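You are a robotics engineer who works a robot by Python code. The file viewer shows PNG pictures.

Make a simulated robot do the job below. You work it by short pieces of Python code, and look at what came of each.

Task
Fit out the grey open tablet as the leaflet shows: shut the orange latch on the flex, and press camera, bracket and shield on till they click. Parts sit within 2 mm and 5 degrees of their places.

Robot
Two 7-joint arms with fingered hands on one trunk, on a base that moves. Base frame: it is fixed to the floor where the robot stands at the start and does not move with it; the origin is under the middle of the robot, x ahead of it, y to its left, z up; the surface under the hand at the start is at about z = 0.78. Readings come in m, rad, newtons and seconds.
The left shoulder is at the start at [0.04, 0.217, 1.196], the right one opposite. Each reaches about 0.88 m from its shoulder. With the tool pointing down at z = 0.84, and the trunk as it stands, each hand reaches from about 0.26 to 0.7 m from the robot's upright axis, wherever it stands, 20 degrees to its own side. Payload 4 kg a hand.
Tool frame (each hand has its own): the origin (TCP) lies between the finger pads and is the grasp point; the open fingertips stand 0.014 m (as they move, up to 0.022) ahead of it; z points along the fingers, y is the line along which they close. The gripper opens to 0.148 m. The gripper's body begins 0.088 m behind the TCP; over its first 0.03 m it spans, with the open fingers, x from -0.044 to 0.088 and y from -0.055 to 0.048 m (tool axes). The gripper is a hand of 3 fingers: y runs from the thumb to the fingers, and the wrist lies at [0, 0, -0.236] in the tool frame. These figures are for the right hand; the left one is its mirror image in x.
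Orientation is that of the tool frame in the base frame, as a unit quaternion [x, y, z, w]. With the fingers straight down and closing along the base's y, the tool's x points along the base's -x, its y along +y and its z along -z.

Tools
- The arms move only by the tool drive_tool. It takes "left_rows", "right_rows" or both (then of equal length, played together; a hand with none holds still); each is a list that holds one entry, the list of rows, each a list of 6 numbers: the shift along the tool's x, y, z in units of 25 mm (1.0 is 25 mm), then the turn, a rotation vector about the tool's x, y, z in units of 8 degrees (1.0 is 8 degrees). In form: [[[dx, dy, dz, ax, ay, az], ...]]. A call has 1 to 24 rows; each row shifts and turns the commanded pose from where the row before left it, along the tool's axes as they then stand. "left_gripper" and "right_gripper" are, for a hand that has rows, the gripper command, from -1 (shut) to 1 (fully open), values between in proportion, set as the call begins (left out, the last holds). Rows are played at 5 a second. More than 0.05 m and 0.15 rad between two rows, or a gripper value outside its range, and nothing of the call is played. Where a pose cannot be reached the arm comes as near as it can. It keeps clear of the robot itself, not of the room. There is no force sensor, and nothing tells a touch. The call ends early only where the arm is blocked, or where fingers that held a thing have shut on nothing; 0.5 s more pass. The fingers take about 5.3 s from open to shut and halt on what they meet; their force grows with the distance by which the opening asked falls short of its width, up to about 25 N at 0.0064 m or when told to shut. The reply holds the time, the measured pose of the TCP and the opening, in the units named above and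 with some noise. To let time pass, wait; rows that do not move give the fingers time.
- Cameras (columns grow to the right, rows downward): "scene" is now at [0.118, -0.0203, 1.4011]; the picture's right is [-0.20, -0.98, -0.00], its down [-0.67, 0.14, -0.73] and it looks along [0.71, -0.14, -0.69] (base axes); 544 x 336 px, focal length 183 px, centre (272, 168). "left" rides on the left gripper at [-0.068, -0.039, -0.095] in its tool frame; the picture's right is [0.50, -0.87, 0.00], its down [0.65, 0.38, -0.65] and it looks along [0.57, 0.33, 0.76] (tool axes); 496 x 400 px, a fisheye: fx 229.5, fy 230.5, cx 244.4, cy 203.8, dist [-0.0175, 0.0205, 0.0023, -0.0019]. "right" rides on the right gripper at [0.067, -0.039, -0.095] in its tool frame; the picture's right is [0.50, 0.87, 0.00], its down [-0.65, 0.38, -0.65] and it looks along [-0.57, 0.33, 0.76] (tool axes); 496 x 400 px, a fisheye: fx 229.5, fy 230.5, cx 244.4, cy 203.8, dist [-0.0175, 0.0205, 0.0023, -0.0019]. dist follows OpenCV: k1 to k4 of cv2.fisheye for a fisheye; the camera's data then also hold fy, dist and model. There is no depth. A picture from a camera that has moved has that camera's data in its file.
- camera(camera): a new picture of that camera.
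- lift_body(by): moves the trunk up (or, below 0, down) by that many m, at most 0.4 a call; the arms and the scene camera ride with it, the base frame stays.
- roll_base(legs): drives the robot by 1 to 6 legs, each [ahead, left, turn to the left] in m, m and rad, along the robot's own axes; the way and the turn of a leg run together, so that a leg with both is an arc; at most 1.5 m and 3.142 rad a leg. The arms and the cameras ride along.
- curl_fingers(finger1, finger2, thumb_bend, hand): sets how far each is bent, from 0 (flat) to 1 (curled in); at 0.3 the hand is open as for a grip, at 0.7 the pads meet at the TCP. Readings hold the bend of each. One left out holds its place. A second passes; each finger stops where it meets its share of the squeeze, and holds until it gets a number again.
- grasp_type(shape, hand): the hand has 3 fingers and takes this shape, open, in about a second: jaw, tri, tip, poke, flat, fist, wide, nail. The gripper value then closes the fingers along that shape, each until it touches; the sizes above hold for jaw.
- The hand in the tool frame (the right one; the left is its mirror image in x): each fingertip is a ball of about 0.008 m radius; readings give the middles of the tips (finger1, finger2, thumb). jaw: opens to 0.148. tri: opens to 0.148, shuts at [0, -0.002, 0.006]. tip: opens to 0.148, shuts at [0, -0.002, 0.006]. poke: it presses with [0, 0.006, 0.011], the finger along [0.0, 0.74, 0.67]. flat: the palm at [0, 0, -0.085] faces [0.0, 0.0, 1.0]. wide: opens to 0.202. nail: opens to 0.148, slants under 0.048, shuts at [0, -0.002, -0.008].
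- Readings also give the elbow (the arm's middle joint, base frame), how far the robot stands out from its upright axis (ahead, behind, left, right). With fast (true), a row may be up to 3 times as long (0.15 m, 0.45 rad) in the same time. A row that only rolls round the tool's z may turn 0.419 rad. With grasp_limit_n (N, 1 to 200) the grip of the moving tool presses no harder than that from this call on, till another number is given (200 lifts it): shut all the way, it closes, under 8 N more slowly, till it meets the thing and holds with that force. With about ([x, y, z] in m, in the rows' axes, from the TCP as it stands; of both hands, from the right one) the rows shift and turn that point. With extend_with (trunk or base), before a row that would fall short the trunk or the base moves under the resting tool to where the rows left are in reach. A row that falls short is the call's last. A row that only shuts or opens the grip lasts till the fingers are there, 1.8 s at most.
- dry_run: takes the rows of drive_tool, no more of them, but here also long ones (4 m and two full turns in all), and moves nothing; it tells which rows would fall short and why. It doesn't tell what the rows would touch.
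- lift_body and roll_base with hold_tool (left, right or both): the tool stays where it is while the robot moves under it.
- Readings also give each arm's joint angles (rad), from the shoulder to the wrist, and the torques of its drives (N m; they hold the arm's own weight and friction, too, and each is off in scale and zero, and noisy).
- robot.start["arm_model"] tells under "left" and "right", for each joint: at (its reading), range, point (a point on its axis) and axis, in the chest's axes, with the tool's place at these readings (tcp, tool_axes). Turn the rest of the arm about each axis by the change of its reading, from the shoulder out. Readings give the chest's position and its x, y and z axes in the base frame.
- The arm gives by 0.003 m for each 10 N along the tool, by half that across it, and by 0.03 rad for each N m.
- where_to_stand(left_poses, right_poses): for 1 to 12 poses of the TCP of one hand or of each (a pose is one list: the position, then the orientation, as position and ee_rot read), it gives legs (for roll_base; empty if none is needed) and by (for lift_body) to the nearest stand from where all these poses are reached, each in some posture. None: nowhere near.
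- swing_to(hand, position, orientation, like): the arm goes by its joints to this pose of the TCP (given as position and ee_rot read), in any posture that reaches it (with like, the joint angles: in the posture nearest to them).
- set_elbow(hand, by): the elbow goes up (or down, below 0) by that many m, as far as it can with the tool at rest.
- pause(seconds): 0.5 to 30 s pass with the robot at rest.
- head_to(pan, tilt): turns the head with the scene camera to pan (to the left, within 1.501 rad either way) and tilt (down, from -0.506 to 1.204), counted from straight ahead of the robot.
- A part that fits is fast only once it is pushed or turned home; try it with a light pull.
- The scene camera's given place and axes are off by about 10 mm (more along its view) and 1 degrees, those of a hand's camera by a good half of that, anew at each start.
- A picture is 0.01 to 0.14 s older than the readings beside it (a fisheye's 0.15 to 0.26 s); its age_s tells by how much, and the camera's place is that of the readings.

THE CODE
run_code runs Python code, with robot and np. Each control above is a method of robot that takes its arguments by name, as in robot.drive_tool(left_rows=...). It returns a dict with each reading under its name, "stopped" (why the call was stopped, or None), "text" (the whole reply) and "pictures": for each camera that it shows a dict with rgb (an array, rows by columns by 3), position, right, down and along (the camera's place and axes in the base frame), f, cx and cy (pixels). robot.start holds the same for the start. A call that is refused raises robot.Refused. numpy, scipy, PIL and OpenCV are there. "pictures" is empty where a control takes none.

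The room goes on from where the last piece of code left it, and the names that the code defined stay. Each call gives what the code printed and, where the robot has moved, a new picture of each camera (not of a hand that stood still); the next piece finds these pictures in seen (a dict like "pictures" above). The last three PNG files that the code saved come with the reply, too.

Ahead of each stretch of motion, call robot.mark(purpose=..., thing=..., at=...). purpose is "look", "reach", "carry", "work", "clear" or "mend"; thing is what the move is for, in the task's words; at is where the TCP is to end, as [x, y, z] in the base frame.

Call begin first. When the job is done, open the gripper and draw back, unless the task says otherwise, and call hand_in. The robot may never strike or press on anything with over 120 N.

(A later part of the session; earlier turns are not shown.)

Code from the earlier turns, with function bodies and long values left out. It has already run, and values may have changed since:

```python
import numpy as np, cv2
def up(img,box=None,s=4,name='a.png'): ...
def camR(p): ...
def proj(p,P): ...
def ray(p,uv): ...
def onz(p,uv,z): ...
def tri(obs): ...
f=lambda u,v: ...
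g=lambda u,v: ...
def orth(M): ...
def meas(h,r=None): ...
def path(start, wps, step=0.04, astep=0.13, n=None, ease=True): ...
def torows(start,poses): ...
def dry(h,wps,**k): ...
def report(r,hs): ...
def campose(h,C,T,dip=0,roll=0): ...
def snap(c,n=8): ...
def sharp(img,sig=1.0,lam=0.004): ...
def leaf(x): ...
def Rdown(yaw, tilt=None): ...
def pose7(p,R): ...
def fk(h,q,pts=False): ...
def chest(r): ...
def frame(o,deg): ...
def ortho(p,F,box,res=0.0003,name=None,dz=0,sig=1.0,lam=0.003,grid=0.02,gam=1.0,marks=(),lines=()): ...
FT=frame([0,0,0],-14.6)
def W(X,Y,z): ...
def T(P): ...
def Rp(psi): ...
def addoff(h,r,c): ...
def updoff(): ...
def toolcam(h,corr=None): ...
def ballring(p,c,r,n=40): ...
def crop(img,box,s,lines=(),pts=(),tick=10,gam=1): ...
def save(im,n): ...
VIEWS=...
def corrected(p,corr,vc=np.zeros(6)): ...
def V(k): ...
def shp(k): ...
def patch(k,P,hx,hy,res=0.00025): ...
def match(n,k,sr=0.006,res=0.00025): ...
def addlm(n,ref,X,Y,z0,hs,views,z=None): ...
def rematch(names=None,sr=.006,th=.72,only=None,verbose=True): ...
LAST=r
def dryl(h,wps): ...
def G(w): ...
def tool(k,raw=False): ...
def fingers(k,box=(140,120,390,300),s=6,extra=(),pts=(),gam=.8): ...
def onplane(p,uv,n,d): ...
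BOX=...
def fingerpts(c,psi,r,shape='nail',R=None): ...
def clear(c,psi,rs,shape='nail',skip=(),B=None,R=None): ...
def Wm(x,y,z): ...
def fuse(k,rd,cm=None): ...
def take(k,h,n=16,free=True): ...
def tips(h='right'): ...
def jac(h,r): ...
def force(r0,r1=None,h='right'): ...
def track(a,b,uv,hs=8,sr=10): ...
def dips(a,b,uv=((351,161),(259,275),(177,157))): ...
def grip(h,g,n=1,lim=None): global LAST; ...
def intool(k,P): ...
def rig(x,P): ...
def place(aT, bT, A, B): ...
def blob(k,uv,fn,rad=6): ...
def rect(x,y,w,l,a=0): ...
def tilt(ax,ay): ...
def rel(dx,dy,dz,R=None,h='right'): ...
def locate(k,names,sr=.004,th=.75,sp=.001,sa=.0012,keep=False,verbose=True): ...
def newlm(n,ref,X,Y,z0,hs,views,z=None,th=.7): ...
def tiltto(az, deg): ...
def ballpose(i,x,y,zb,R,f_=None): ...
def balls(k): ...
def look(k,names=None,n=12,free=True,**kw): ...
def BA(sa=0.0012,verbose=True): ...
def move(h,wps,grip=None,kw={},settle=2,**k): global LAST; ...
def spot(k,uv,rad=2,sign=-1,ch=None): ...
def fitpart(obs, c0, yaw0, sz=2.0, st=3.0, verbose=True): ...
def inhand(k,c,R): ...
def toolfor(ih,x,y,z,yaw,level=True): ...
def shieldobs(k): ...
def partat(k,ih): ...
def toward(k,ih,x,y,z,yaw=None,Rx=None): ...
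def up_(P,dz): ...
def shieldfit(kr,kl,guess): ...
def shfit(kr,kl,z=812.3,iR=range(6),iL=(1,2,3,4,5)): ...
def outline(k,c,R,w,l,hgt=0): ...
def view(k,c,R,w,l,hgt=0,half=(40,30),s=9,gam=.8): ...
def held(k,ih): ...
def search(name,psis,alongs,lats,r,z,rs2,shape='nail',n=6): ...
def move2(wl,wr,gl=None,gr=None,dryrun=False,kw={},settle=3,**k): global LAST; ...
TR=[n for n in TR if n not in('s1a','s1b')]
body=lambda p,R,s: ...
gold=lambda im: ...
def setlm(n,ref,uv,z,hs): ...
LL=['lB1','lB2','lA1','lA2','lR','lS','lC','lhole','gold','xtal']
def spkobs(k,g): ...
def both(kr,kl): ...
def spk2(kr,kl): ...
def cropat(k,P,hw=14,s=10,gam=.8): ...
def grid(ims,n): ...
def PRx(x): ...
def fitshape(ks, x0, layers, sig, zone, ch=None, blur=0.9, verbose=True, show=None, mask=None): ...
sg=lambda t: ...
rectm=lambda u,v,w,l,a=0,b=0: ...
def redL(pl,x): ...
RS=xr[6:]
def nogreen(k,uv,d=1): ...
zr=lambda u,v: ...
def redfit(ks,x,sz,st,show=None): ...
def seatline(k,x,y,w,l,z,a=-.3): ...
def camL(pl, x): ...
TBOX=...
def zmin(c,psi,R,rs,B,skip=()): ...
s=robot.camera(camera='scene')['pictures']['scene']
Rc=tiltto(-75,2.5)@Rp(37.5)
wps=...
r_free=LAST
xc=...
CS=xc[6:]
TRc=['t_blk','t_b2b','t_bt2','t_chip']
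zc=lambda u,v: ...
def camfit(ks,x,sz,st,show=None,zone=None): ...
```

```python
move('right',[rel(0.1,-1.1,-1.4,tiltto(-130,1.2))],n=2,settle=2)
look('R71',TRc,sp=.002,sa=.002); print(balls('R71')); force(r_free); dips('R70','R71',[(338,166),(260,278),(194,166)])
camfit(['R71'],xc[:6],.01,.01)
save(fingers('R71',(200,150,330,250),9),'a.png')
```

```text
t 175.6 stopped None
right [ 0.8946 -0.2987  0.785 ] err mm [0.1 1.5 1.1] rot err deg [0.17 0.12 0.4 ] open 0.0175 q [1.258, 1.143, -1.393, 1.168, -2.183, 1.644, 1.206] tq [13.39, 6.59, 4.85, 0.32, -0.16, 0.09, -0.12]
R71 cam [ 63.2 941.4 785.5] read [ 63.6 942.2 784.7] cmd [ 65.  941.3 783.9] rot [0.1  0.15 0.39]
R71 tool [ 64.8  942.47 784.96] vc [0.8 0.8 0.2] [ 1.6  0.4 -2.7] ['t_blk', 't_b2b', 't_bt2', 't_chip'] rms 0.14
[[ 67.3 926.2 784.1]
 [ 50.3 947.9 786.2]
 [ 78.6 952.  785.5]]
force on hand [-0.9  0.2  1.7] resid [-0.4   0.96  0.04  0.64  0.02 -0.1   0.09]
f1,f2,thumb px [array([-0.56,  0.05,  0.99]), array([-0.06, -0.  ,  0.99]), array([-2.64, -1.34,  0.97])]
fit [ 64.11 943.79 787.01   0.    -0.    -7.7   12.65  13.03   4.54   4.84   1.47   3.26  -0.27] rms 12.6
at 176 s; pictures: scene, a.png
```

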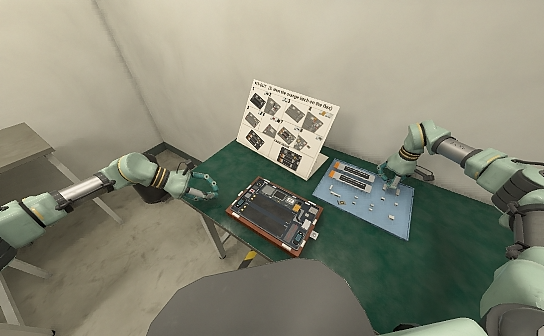

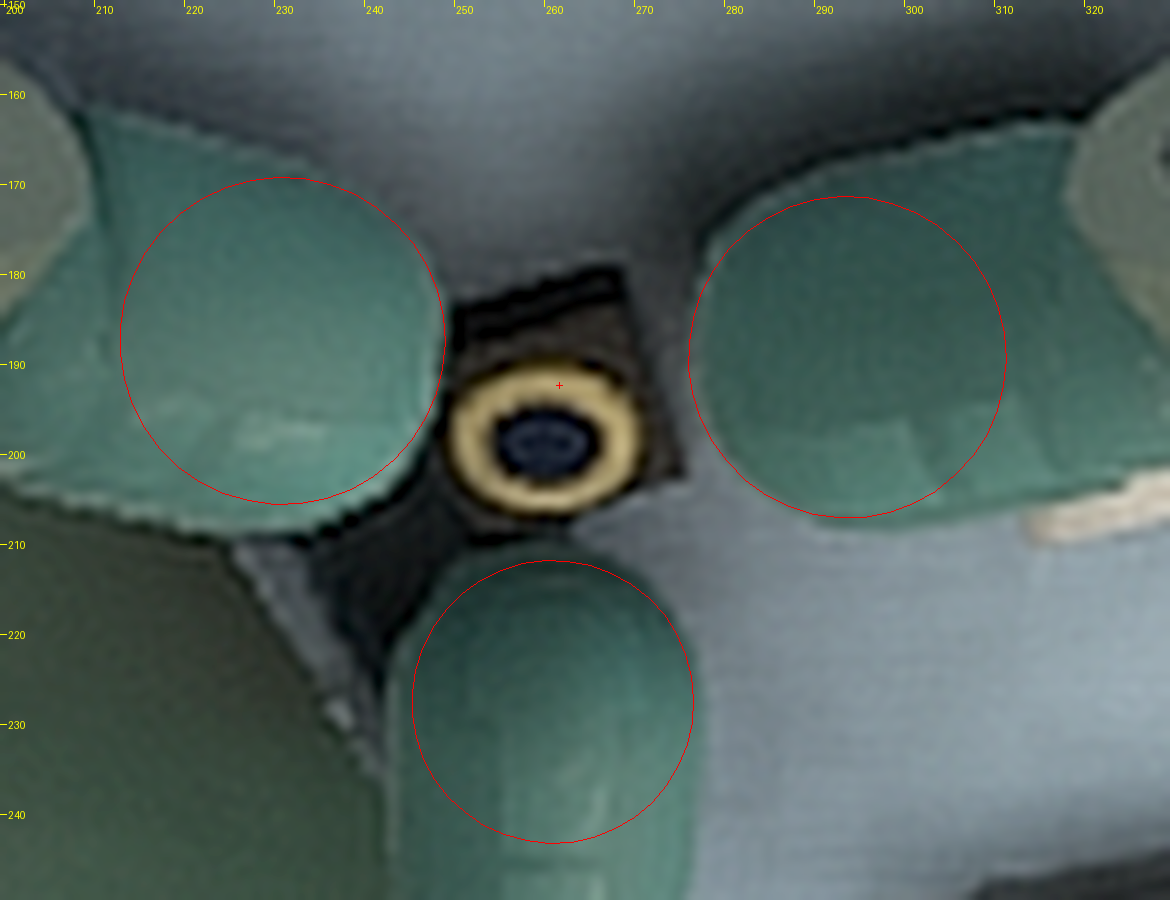

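```python
move('right',[rel(0,0,-0.5)],grip=-1,kw=dict(grasp_limit_n=5),n=1,settle=3); tips()
look('R72',TRc,sp=.002,sa=.002); print(balls('R72')); force(r_free)
save(fingers('R72',(200,150,330,250),9,gam=.6),'a.png')
```

```text
t 177.3 stopped None
right [ 0.8942 -0.2983  0.7846] err mm [-0.3  1.9  1.2] rot err deg [ 0.24 -0.22  0.29] open 0.0105 q [1.257, 1.143, -1.393, 1.171, -2.183, 1.642, 1.21] tq [13.37, 5.6, 5.14, 0.67, 0.08, -0.03, -0.18]
tips r [10.3 15.  15.3] z [-8.  -7.3 -8. ] bend [0.74, 0.72, 0.6] open 0.0105
R72 cam [ 62.9 940.9 785. ] read [ 63.3 941.7 784.3] cmd [ 65.  941.3 783.4] rot [0.11 0.19 0.33]
R72 tool [ 64.67 941.73 784.15] vc [ 0.7  0.2 -0. ] [-1.6 -1.2 -2.3] ['t_blk', 't_b2b', 't_bt2', 't_chip'] rms 0.13
[[ 66.  931.  783.5]
 [ 50.4 945.9 783.7]
 [ 76.7 950.7 784.7]]
force on hand [0.6 0.  2.3] resid [-0.54  0.98  0.12  0.61  0.03 -0.11  0.03]
at 177 s; pictures: scene, right, a.png
```

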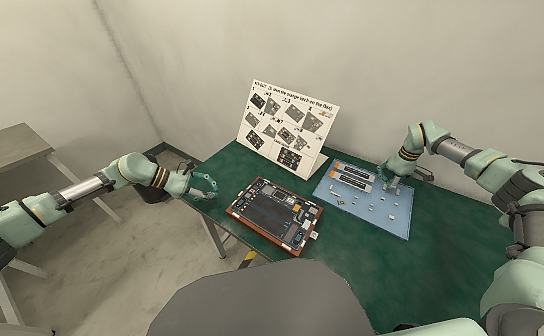

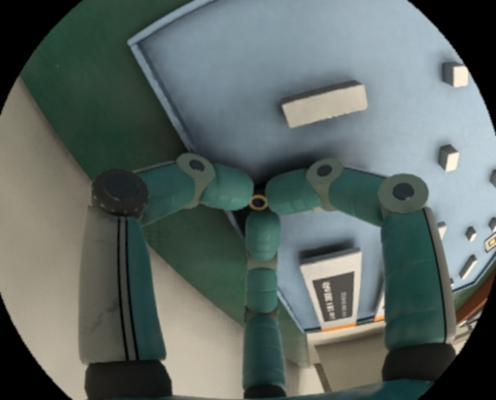

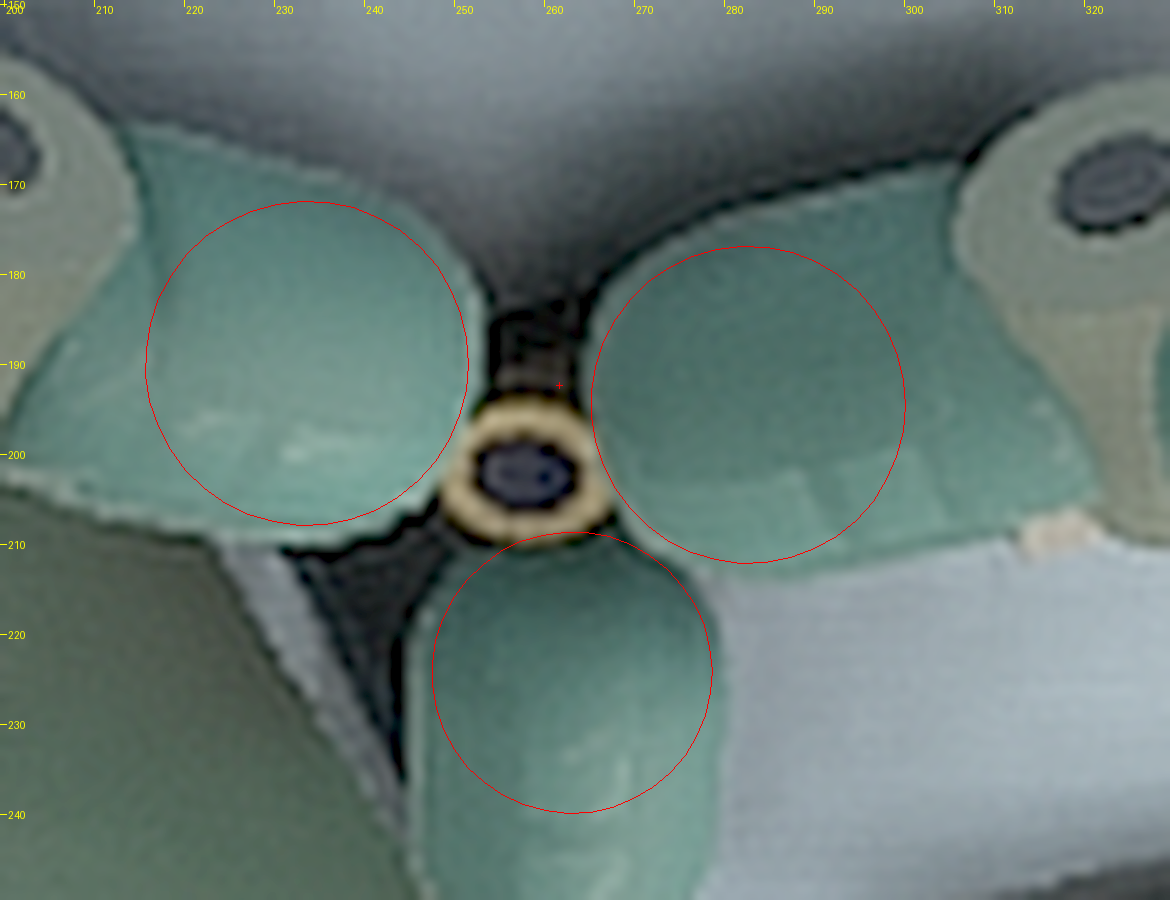

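```python
robot.mark(purpose='carry',thing='camera',at=[float(x) for x in Wm(-354,634,809)])
move('right',[rel(0,0,23)],n=3,settle=3); tips()
look('R73',TRc,sp=.002,sa=.002,n=32)
save(np.hstack([crop(sharp(VIEWS[k][1]['avg'],1,.004),(235,170,285,220),14,gam=.5) for k in('R72','R73')]),'a.png')
```

```text
t 178.9 stopped None
right [ 0.8949 -0.3006  0.8054] err mm [ 0.4 -0.4 -1. ] rot err deg [0.2  0.   0.29] open 0.0101 q [1.304, 1.157, -1.4, 1.187, -2.201, 1.698, 1.187] tq [14.62, 5.16, 5.79, 0.1, -0.12, -0.07, -0.17]
tips r [11.  14.7 15.3] z [-8.6 -6.8 -8. ] bend [0.73, 0.72, 0.6] open 0.0101
R73 cam [ 65.3 941.5 804.1] read [ 65.3 943.  805.1] cmd [ 65.  941.3 806.4] rot [-0.01  0.26  0.35]
R73 tool [ 65.69 942.67 804.75] vc [ 0.3  0.6 -0.5] [-2.  -1.4 -1.6] ['t_blk', 't_b2b', 't_bt2', 't_chip'] rms 0.14
at 179 s; pictures: scene, right, a.png
```

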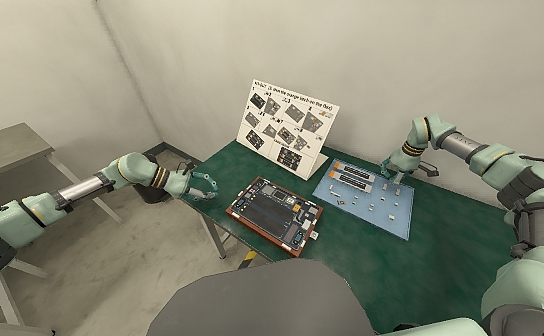

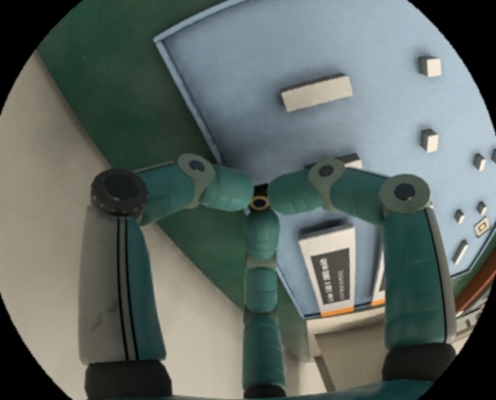

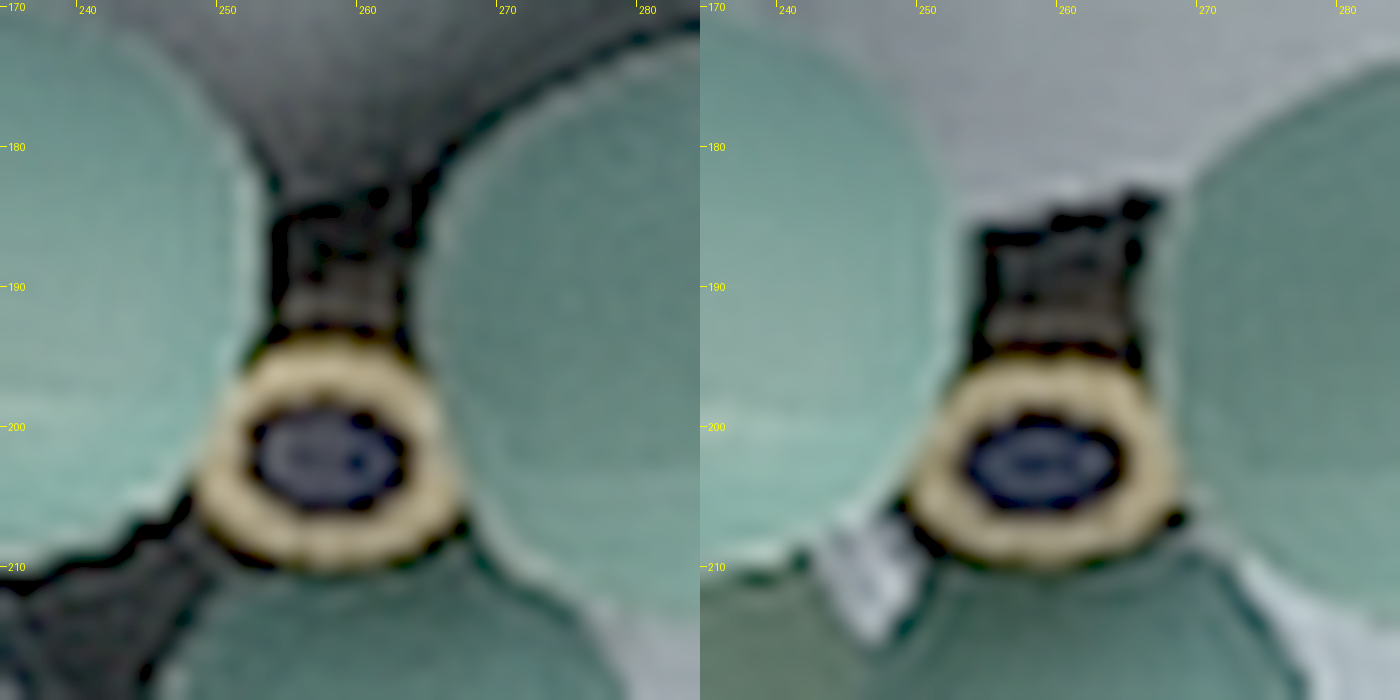

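```python
gch=lambda im:(im[...,0]*1.0+im[...,1]*.3-im[...,2]*1.0)
def ringL(pl,x):
    u,v=pl(x); r=np.hypot(u,v); return [sg(x[6]-r),sg(x[7]-r)]
zr_=lambda u,v:np.hypot(u,v)<6.3
def ringfit(ks,x,sz,st,RR=None,show=None,sr=.001,blur=.75):
    for i in range(2): x_=fitshape(ks,np.r_[x,RR if RR is not None else RING],ringL,[3,3,sz,st,st,.001,sr,sr],zr_,ch=gch,mask=lambda k,uv:nogreen(k,uv,0),show=show,verbose=i,blur=blur); x=np.r_[x_[:2],x[2],x[3:6]] if sz<.1 else np.r_[x_[:3],x[3:6]]
    return x_
for k in('R69','R70','R71'): x_=ringfit([k],[64.2,943.5,788.5,0,0,0],.01,.01,[5.2,2.9],sr=1)
RING=x_[6:]
for k in('R69','R70','R71','R72'): ringfit([k],[64,943.5,788.5,0,0,0],.01,30)
x73=ringfit(['R73'],[64.5,944.7,809.1,0,0,0],.01,30,show='a.png')
def edgefit(k,xs,y0,y1):
    im=VIEWS[k][1]['avg'].mean(2); pts=[]
    for x in xs:
        col=im[y0:y1,x]; hi=col[:2].mean(); lo=col.min(); i=np.argmax(col<(hi+lo)/2); pts.append((x,y0+i-1+(col[i-1]-(hi+lo)/2)/(col[i-1]-col[i])))
    return np.array(pts)
for k,xs,y0,z in(('R69',range(252,269),157,782.9),('R71',range(253,267),174,782.9),('R72',range(255,263),178,782.9),('R73',range(255,266),178,803.5)):
    e=edgefit(k,xs,y0,y0+16); P_=T(onz(V(k),e,z/1e3))*1e3; a=np.polyfit(P_[:,1],P_[:,0],1); print(k,'edge X',P_.mean(0),'yaw',-np.degrees(np.arctan(a[0])))
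```

```text
fit [ 64.22 943.42 788.5   -0.     0.     0.     5.12   2.92] rms 7.4
fit [ 64.23 943.42 788.5    0.     0.     0.     5.06   2.93] rms 6.7
fit [ 64.07 943.5  788.5    0.    -0.     0.     5.13   2.94] rms 7.1
fit [ 64.22 943.43 788.5   -0.28  -0.34  -0.     5.13   2.94] rms 7.4
fit [ 64.22 943.43 788.5    0.54  -0.58   0.     5.13   2.94] rms 6.8
fit [ 64.07 943.5  788.5    0.79  -0.24  -0.     5.13   2.94] rms 7.1
fit [ 62.77 944.3  788.5   -1.5   -0.43   0.     5.13   2.94] rms 7.0
fit [ 63.41 944.88 809.1   -0.    -5.96   0.     5.13   2.94] rms 6.0
R69 edge X [ 70.8527 943.3997 782.9   ] yaw -0.7163860421980977
R71 edge X [ 70.7066 941.5371 782.9   ] yaw -2.0144169769841858
R72 edge X [ 69.9897 941.5025 782.9   ] yaw 1.5630808049000482
R73 edge X [ 69.7608 942.1202 803.5   ] yaw -2.558456672972991
at 179 s; pictures: a.png
```

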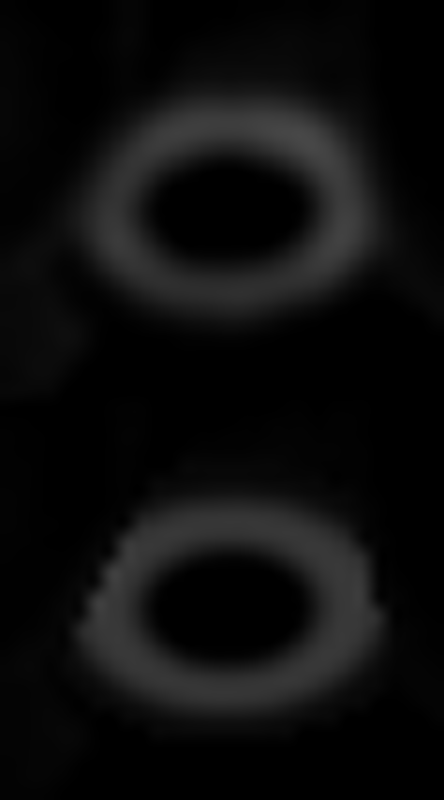

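```python
IH=inhand('R73',*PRx(np.r_[x73[:5],-1.5])); print(IH[0]*1e3)
P1=toolfor(IH,-354.4,636.1,822,-.3); print(T(P1[0])*1e3,np.degrees(np.arctan2(*T(-P1[1][:,1])[[1,0]])),T(P1[1][:,2]))
print(zmin(np.r_[T(P1[0])[:2]*1e3,805.3],38,P1[1],[14.5],TBOX))
wps=[rel(-8,-12,24),(Wm(-130,700,846),tilt(2,3)@Rp(38)),(P1[0]+Wm(30,6,20),P1[1]),up_(P1,6),P1]
r=dry('right',wps,n=20)
if 'every row' in r['text']:
    move('right',wps,n=20,settle=4); r_free=LAST
    addlm('qR','L33',-356.45,592.06,.8095,(8,5.5),[])
    look('R74',['qW','qR','qT','gold','lA1','lA2','cpu'],sp=.002,sa=.002); take('L34','left'); locate('L34',LL,sp=.002,sa=.002); partat('R74',IH)
    save(crop(sharp(VIEWS['R74'][1]['avg']),(100,60,420,300),4),'a.png'); save(crop(sharp(VIEWS['L34'][1]['avg']),(150,0,290,100),8,gam=.7),'b.png')
```

```text
[-3.3493  0.2983 -4.2123]
[-352.5362  633.9308  817.4315] 38.945694019903 [-0.106   0.0577 -0.9927]
(np.float64(2.9), 'wallL')
every row is in reach
right fingertips at the last pose, as now bent (base frame): [[0.689, 0.181, 0.825], [0.709, 0.192, 0.827], [0.707, 0.167, 0.826]]
t 184.7 stopped None
right [0.7009 0.1804 0.8179] err mm [-1.4 -1.   0.5] rot err deg [0.29 0.02 0.1 ] open 0.0102 q [1.337, 0.33, -1.393, 1.485, -2.499, 1.894, 2.171] tq [20.38, 1.41, 6.3, 1.19, -0.08, -0.04, -0.18]
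R74 cam [-351.5  633.2  818.3] read [-351.3  634.   817.6] cmd [-352.5  633.9  817.4] rot [-0.16  0.2   0.13]
R74 tool [-352.61  632.36  817.32] vc [-0.8 -1.3 -0.4] [ 0.1  0.2 -0.2] ['lA1', 'lA2'] rms 0.13
L34 cam [-451.1  494.6  833. ] read [-451.7  495.8  833. ] cmd [-448.3  493.3  834.8] rot [-0.2  -0.1  -0.27]
L34 tool [-451.47  495.34  833.07] vc [-0.1  0.3  0.1] [ 0.5 -0.1  1.6] ['lB1', 'lB2', 'lA1', 'lA2', 'lC', 'lhole', 'gold', 'xtal'] rms 0.1
part at [-354.46  634.54  821.88] yaw -0.19 tilt [-0.2  0.2]
at 185 s; pictures: scene, right, a.png, b.png
```

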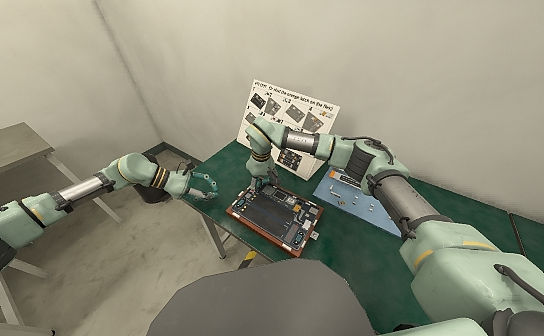

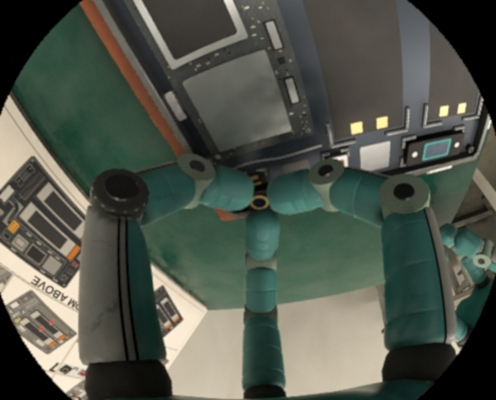

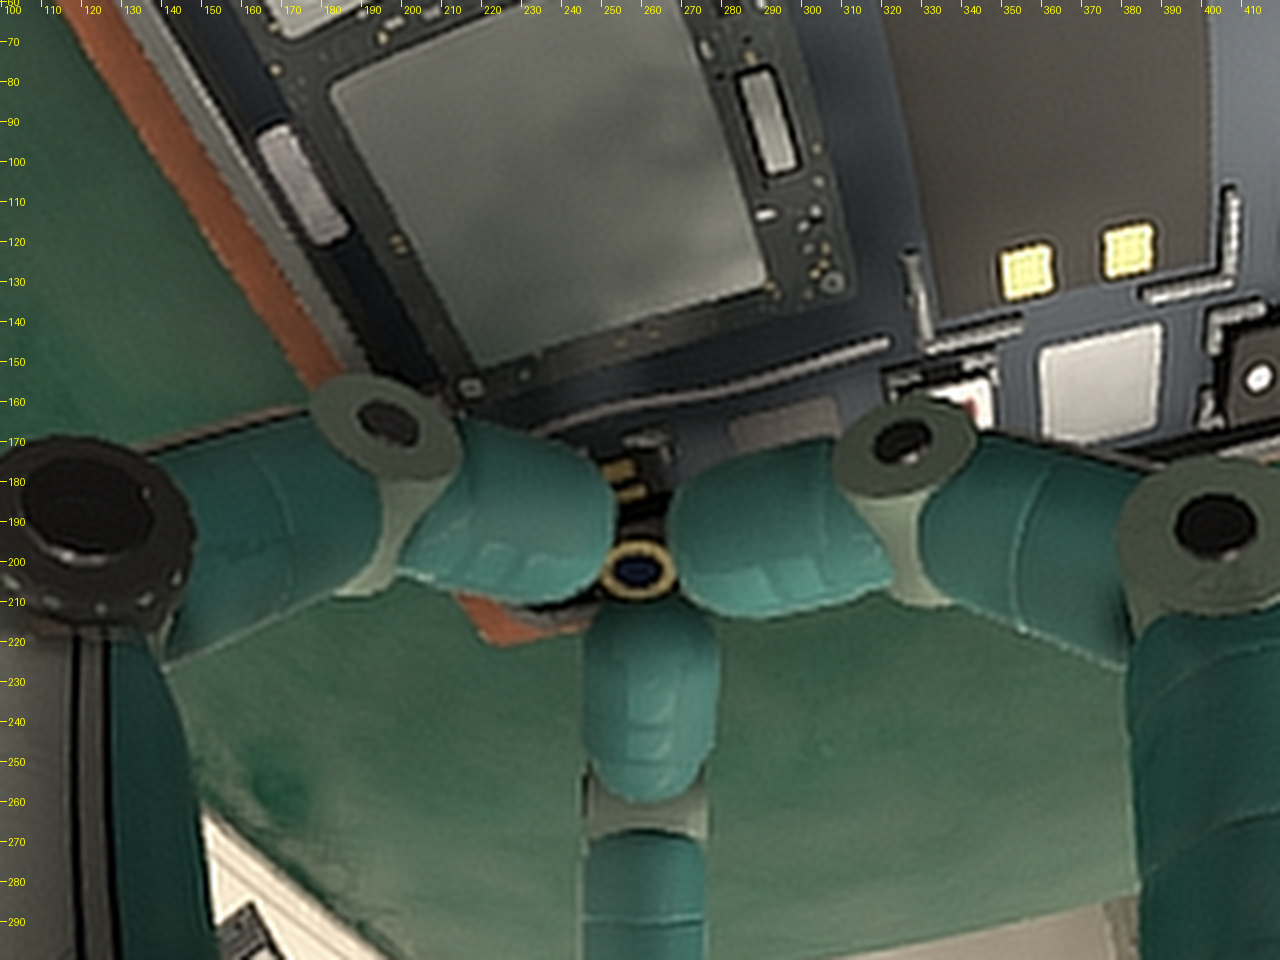

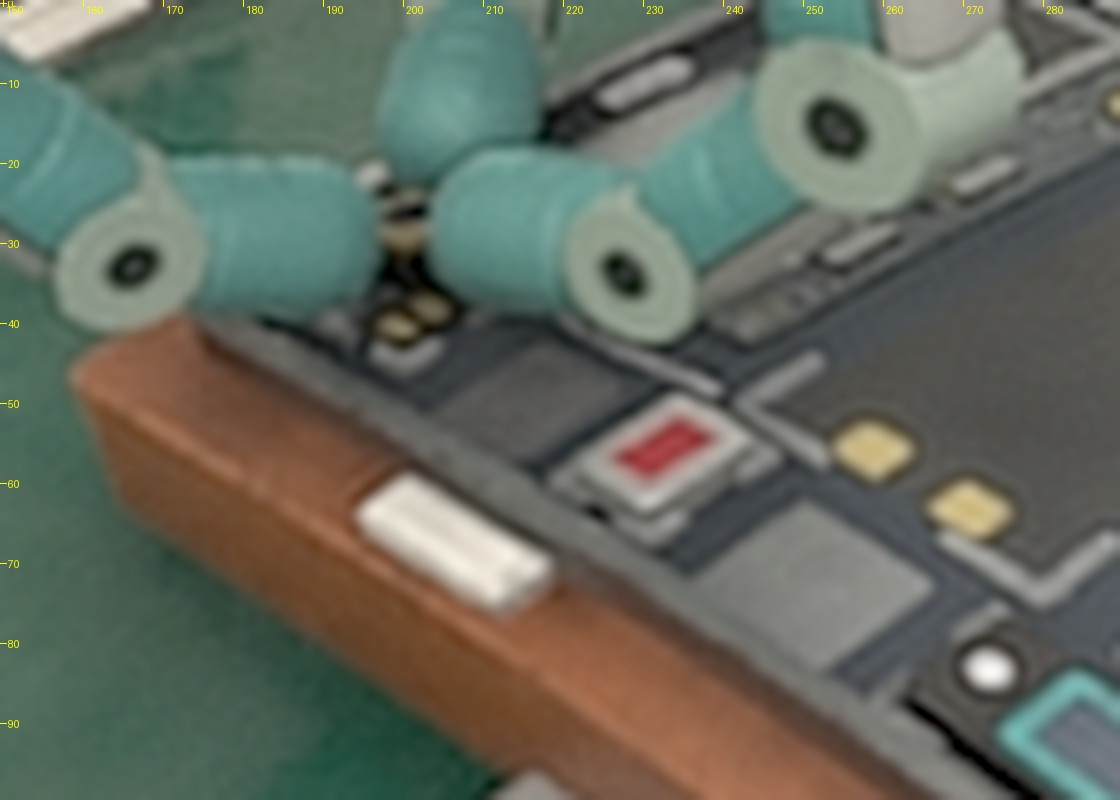

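```python
addlm('s1','R64',-331,647.5,.8077,(2.8,2.8),[]); addlm('s2','R64',-331.5,603.4,.8077,(2.8,2.8),[]); addlm('ce','R64',-342,600.5,.8077,(3,4),[],z=.8063)
locate('R74',['s1','s2','ce','lA1','lA2','lB1','lB2','qS','qT'],sp=.002,sa=.002,th=.55)
box=(-.378,-.322,.585,.655)
save(np.hstack([ortho(V(k),FT,box,.0001,None,dz=0.8054-FT[0][2],grid=.005,gam=.6,lines=[rect(-354.4,636.1,12.6,12.6,-.3)]) for k in('R64','R74')]),'c.png')
c,y=partat('R74',IH); x74=ringfit(['R74'],np.r_[c,0,0,0],.01,30)
x74s=ringfit(['R74','L34'],np.r_[c,0,0,0],3,30,show='a.png')
cc,RR=PRx(x74s); ring=lambda k:proj(V(k),cc+np.array([[np.cos(t),np.sin(t),0] for t in np.linspace(0,6.3,30)])*.004@RR.T)
save(crop(sharp(VIEWS['L34'][1]['avg']),(180,10,225,55),18,[ring('L34')]+outline('L34',cc-RR[:,2]*.0014,RR,12.6,12.6,4.3),gam=.55),'b.png')
```

```text
R74 tool [-352.44  632.54  817.42] vc [-0.7 -1.4 -0.4] [-0.3 -0.8 -2.5] ['s1', 's2', 'ce', 'lA1', 'lA2', 'lB1', 'lB2', 'qS', 'qT'] rms 0.27
part at [-354.29  634.72  821.99] yaw -0.32 tilt [-0.1  0.2]
fit [-353.94  634.7   821.99   -1.79    1.17   -0.      5.13    2.94] rms 8.2
fit [-353.94  634.69  821.99   -1.7     1.14    0.      5.13    2.94] rms 8.2
at 185 s; pictures: c.png, a.png, b.png
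```

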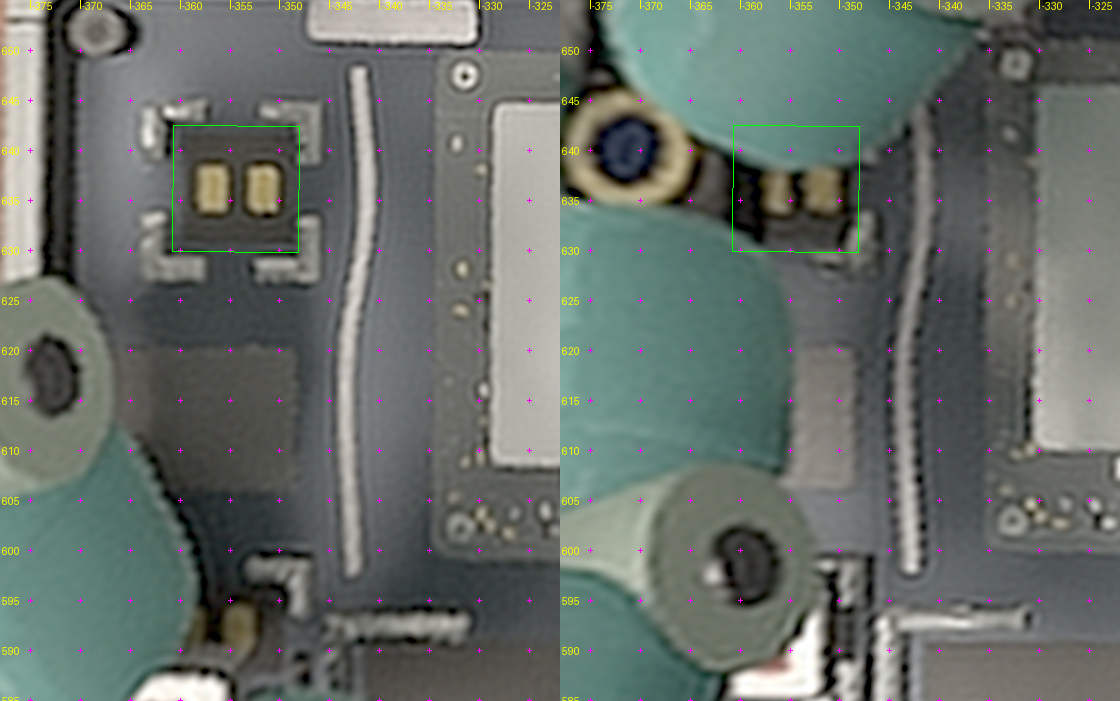

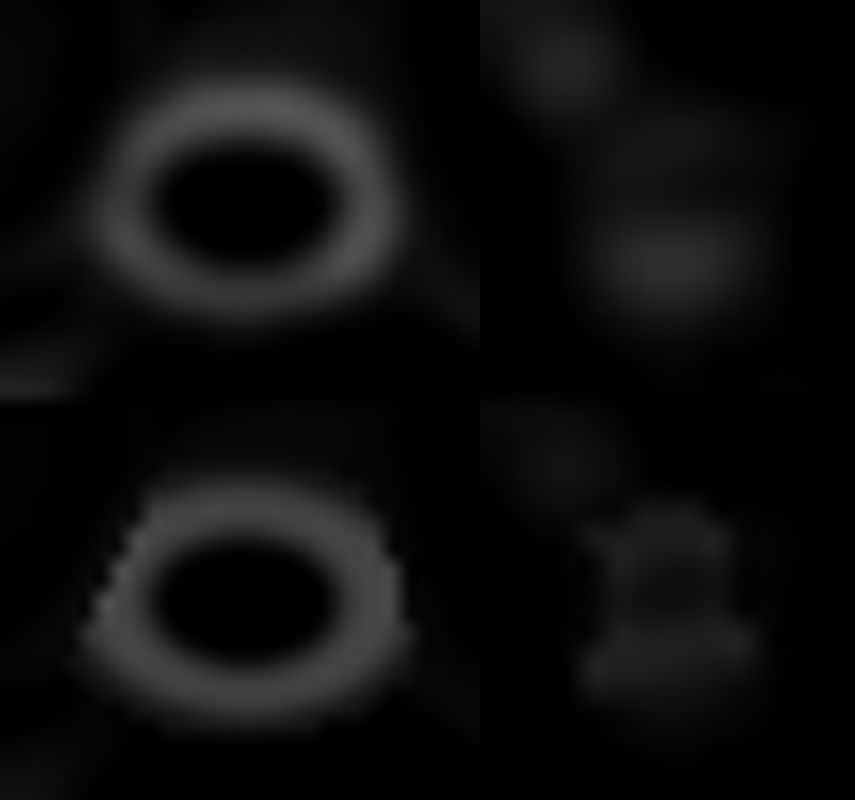

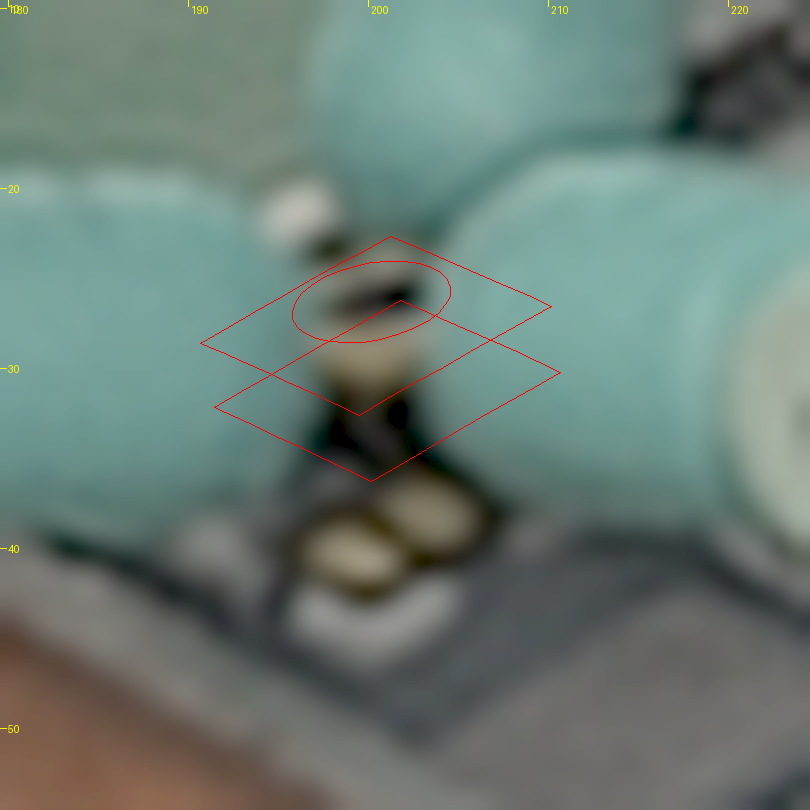

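```python
IH=inhand('R74',*PRx(np.r_[x74s[:5],-.3]))
for n,(x,y,z,hs) in {'uW':(-338,603,.8068,(9,8)),'uA':(-337.7,571.8,.8054,(6,13)),'uS':(-359.2,530,.8106,(6,19)),'uT':(-307,605,.808,(11,5)),'uC':(-288,643,.8092,(7,7)),'uN':(-302,652.3,.8088,(10,4))}.items(): addlm(n,'R74',x,y,z,hs,[])
RL=['uW','uA','uS','uT','uC','uN']; LL2=['lB1','lB2','lA1','lA2','qR','lhole','gold','xtal']
def cam2(kr,kl,x=None):
    look(kr,RL,sp=.002,sa=.002); take(kl,'left'); locate(kl,LL2,sp=.002,sa=.002)
    c=partat(kr,IH)[0] if x is None else x
    ringfit([kr],np.r_[c,0,0,0],.01,30); x_=ringfit([kr,kl],np.r_[c,0,0,0],3,30); cc,RR=PRx(x_)
    ring=lambda k:proj(V(k),cc+np.array([[np.cos(t),np.sin(t),0] for t in np.linspace(0,6.3,30)])*.004@RR.T)
    save(np.hstack([crop(sharp(VIEWS[k][1]['avg']),b,s,[ring(k),seatline(k,-354.3,636.2,13.6,13.6,807.3)],gam=.55) for k,b,s in((kr,(230,165,290,225),12),(kl,(180,15,225,60),16))]),'a.png'); return x_
move('right',[toward('R74',IH,-354.2,635.9,816,None)],n=3,settle=3); r_free=LAST
cam2('R75','L35'); print(balls('R75')); UVC=[(326,170),(262,278),(195,166)]; dips('R74','R75',UVC)
```

```text
part at [-353.94  634.69  821.99] yaw -0.32 tilt [-1.7  1.1]
t 186.0 stopped None
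right [0.7018 0.181  0.8144] err mm [-1.8 -0.3  3. ] rot err deg [0.29 0.02 0.1 ] open 0.0105 q [1.328, 0.33, -1.395, 1.478, -2.503, 1.885, 2.169] tq [20.31, 1.15, 6.13, 1.13, -0.14, -0.11, -0.18]
R75 cam [-352.9  634.8  811.7] read [-352.1  634.7  814.1] cmd [-352.8  635.1  811.4] rot [-0.15  0.28  0.18]
R75 tool [-352.13  634.1   812.41] vc [ 0.5 -1.   0.2] [ 0.   0.  -2.1] ['uW', 'uA', 'uS', 'uT', 'uC', 'uN'] rms 0.08
L35 cam [-451.2  494.5  833. ] read [-451.7  495.8  833. ] cmd [-448.3  493.3  834.8] rot [-0.19 -0.1  -0.27]
L35 tool [-451.47  495.36  833.22] vc [0.  0.3 0.2] [ 0.7 -0.4  1.4] ['lB1', 'lB2', 'lA1', 'lA2', 'qR', 'lhole', 'gold', 'xtal'] rms 0.09
part at [-353.63  636.26  816.98] yaw -0.25 tilt [-1.7  1.2]
fit [-352.78  636.73  816.98   -2.34    4.1    -0.      5.13    2.94] rms 7.6
fit [-354.4   637.24  815.41   -1.79    5.58   -0.      5.13    2.94] rms 7.4
[[-348.4  623.1  813.3]
 [-364.7  639.5  813. ]
 [-339.6  643.2  811.2]]
f1,f2,thumb px [array([-0.73,  0.29,  0.98]), array([-0.63,  0.28,  0.99]), array([-0.84, -0.76,  0.96])]
at 186 s; pictures: scene, right, a.png
```

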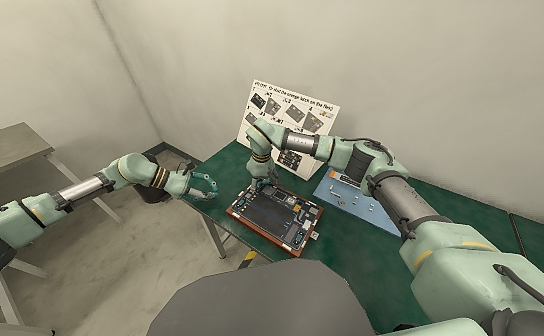

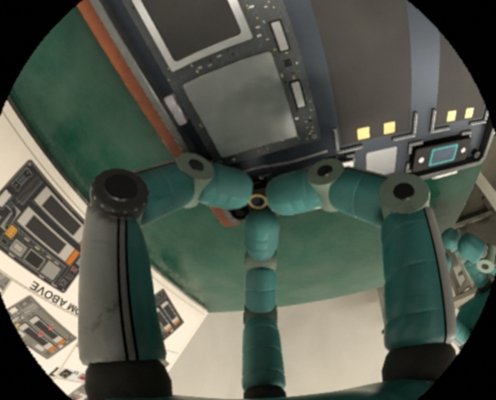

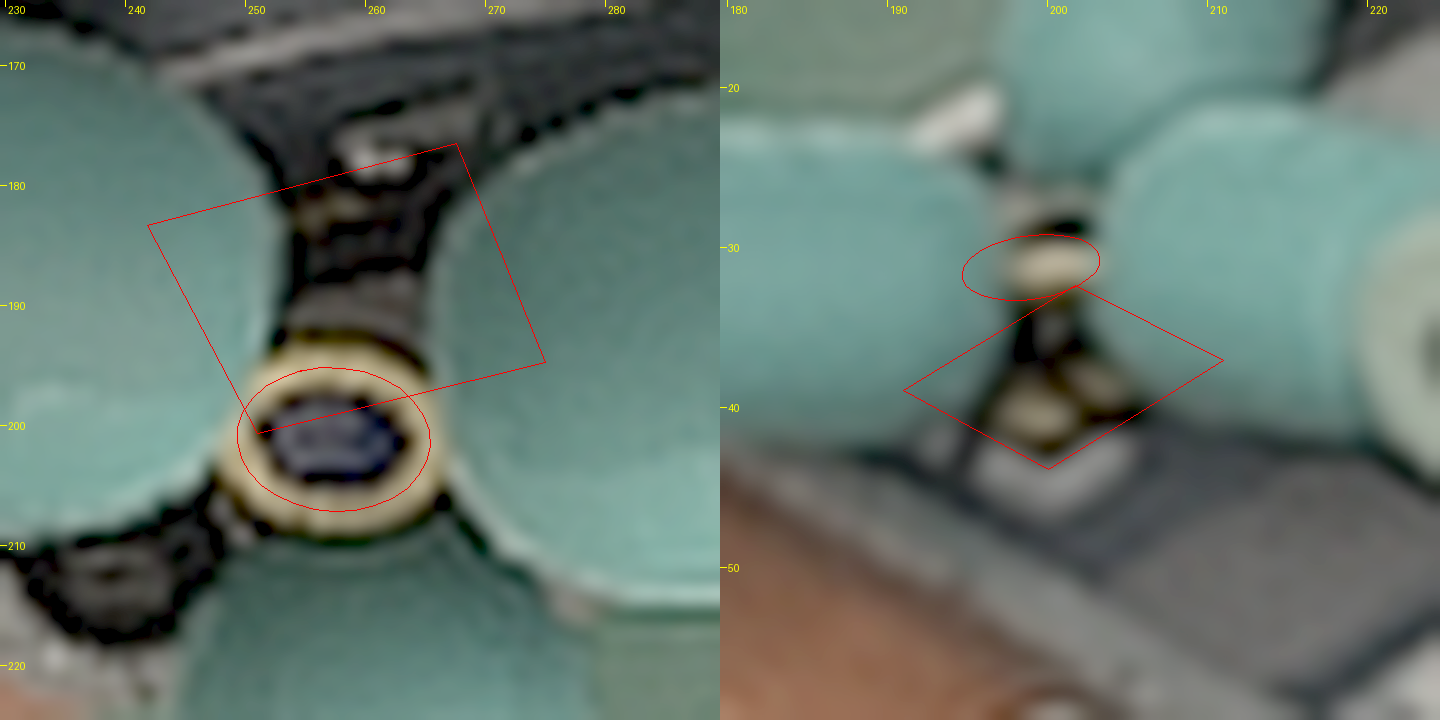

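```python
force(VIEWS['R74'][1]['read'])
def lens(kr,kl,c):
    x_=ringfit([kr],np.r_[c,0,0,0],.01,30); ur=proj(V(kr),Wm(*x_[:3])); ul=spot(kl,proj(V(kl),Wm(*x_[:3])),1.6,-1)
    X,e=tri([(V(kr),ur),(V(kl),ul)]); X=T(X)*1e3; n=T(PRx(x_)[1][:,2]); print('lens',np.round(X,2),e,'ul',np.round(ul,1),'foot',np.round(X-5.7*n,2)); return np.r_[X,x_[3:6]]
lens('R74','L34',[-353.9,634.7,822]); lens('R75','L35',[-353,636.7,817]);
save(np.hstack([crop(sharp(VIEWS[k][1]['avg'],1,.004),(240,170,280,220),12,gam=.5) for k in('R73','R74','R75')]),'a.png')
```

```text
force on hand [ 0.5 -0.1  0.6] resid [ 0.12 -0.17 -0.08  0.   -0.02  0.02  0.  ]
fit [-353.93  634.69  822.     -1.8     1.16   -0.      5.13    2.94] rms 8.2
lens [-353.46  634.37  822.2 ] [array([ 0.3, -0.5]), array([-0.2, -0.2])] ul [201.   26.1] foot [-353.58  634.19  816.5 ]
fit [-352.76  636.72  817.     -2.39    4.06   -0.      5.13    2.94] rms 7.6
lens [-352.2   636.53  817.52] [array([ 0., -0.]), array([-0., -0.])] ul [201.   28.7] foot [-352.6   636.29  811.84]
at 186 s; pictures: a.png
```

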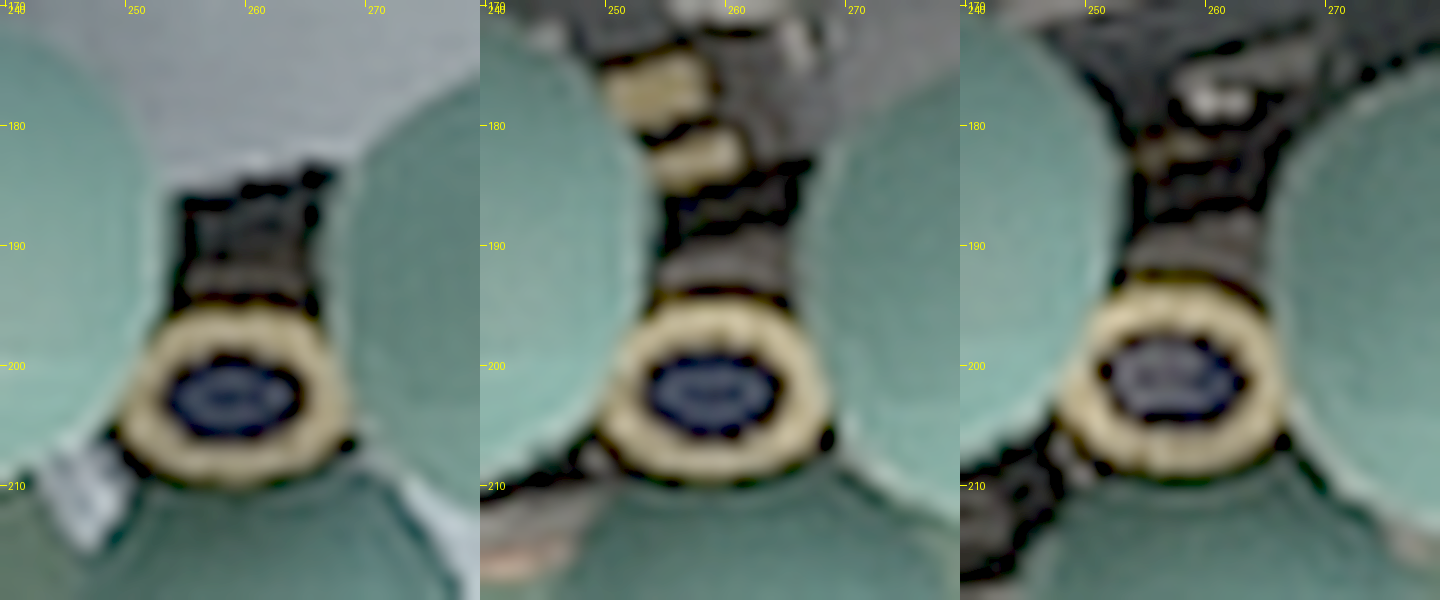

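```python
IH=inhand('R75',*PRx([-352.6,636.7,817.2,-2.4,4,-.3]))
def cam2(kr,kl,x=None):
    look(kr,RL,sp=.002,sa=.002); take(kl,'left'); locate(kl,LL2,sp=.002,sa=.002)
    c=partat(kr,IH)[0] if x is None else x
    x_=lens(kr,kl,c); cc,RR=PRx(x_)
    ring=lambda k:proj(V(k),cc+np.array([[np.cos(t),np.sin(t),0] for t in np.linspace(0,6.3,30)])*.004@RR.T)
    save(np.hstack([crop(sharp(VIEWS[k][1]['avg']),b,s,[ring(k),seatline(k,-354.3,636.2,13.6,13.6,807.3)],gam=.55) for k,b,s in((kr,(230,165,290,225),12),(kl,(180,15,225,60),16))]),'a.png'); return x_
move('right',[rel(-1.2,-0.5,-3.2,tilt(.7,-1))],n=2,settle=3)
cam2('R76','L36'); print(balls('R76')); dips('R75','R76',UVC); force(r_free)
```

```text
t 187.1 stopped None
right [0.7029 0.181  0.8104] err mm [-0.5 -1.6  2.2] rot err deg [0.31 0.21 0.16] open 0.0104 q [1.332, 0.314, -1.408, 1.457, -2.508, 1.892, 2.164] tq [19.64, 1.08, 5.69, 1.09, -0.21, -0.08, -0.14]
R76 cam [-353.4  634.6  810.2] read [-352.3  635.8  810.1] cmd [-354.   634.6  808.2] rot [-0.26  0.33  0.16]
R76 tool [-353.03  634.21  808.96] vc [ 0.2 -0.9 -0.4] [-0.4 -0.1 -2.4] ['uA', 'uS', 'uT', 'uC', 'uN'] rms 0.1
L36 cam [-451.1  494.4  833. ] read [-451.6  495.6  833.1] cmd [-448.3  493.3  834.8] rot [-0.19 -0.09 -0.27]
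L36 tool [-451.49  495.08  833.33] vc [-0.   0.2  0.3] [ 0.7 -0.5  1.5] ['lB1', 'lB2', 'lA1', 'lA2', 'qR', 'lhole', 'gold', 'xtal'] rms 0.09
part at [-353.58  636.76  813.77] yaw -0.38 tilt [-1.8  3. ]
fit [-353.34  636.56  813.77   -1.12    3.73   -0.      5.13    2.94] rms 7.9
lens [-353.23  636.53  813.91] [array([-0.,  0.]), array([0., 0.])] ul [200.5  32.1] foot [-353.6   636.42  808.22]
[[-349.4  623.1  809.7]
 [-365.   638.5  810.3]
 [-340.6  643.2  808. ]]
f1,f2,thumb px [array([-0.11, -0.34,  0.99]), array([-0.01,  0.21,  0.99]), array([-0.06,  0.04,  0.99])]
force on hand [ 0.1 -0.2  1.4] resid [-0.01 -0.18 -0.04  0.11 -0.05  0.03  0.04]
at 187 s; pictures: scene, right, a.png
```

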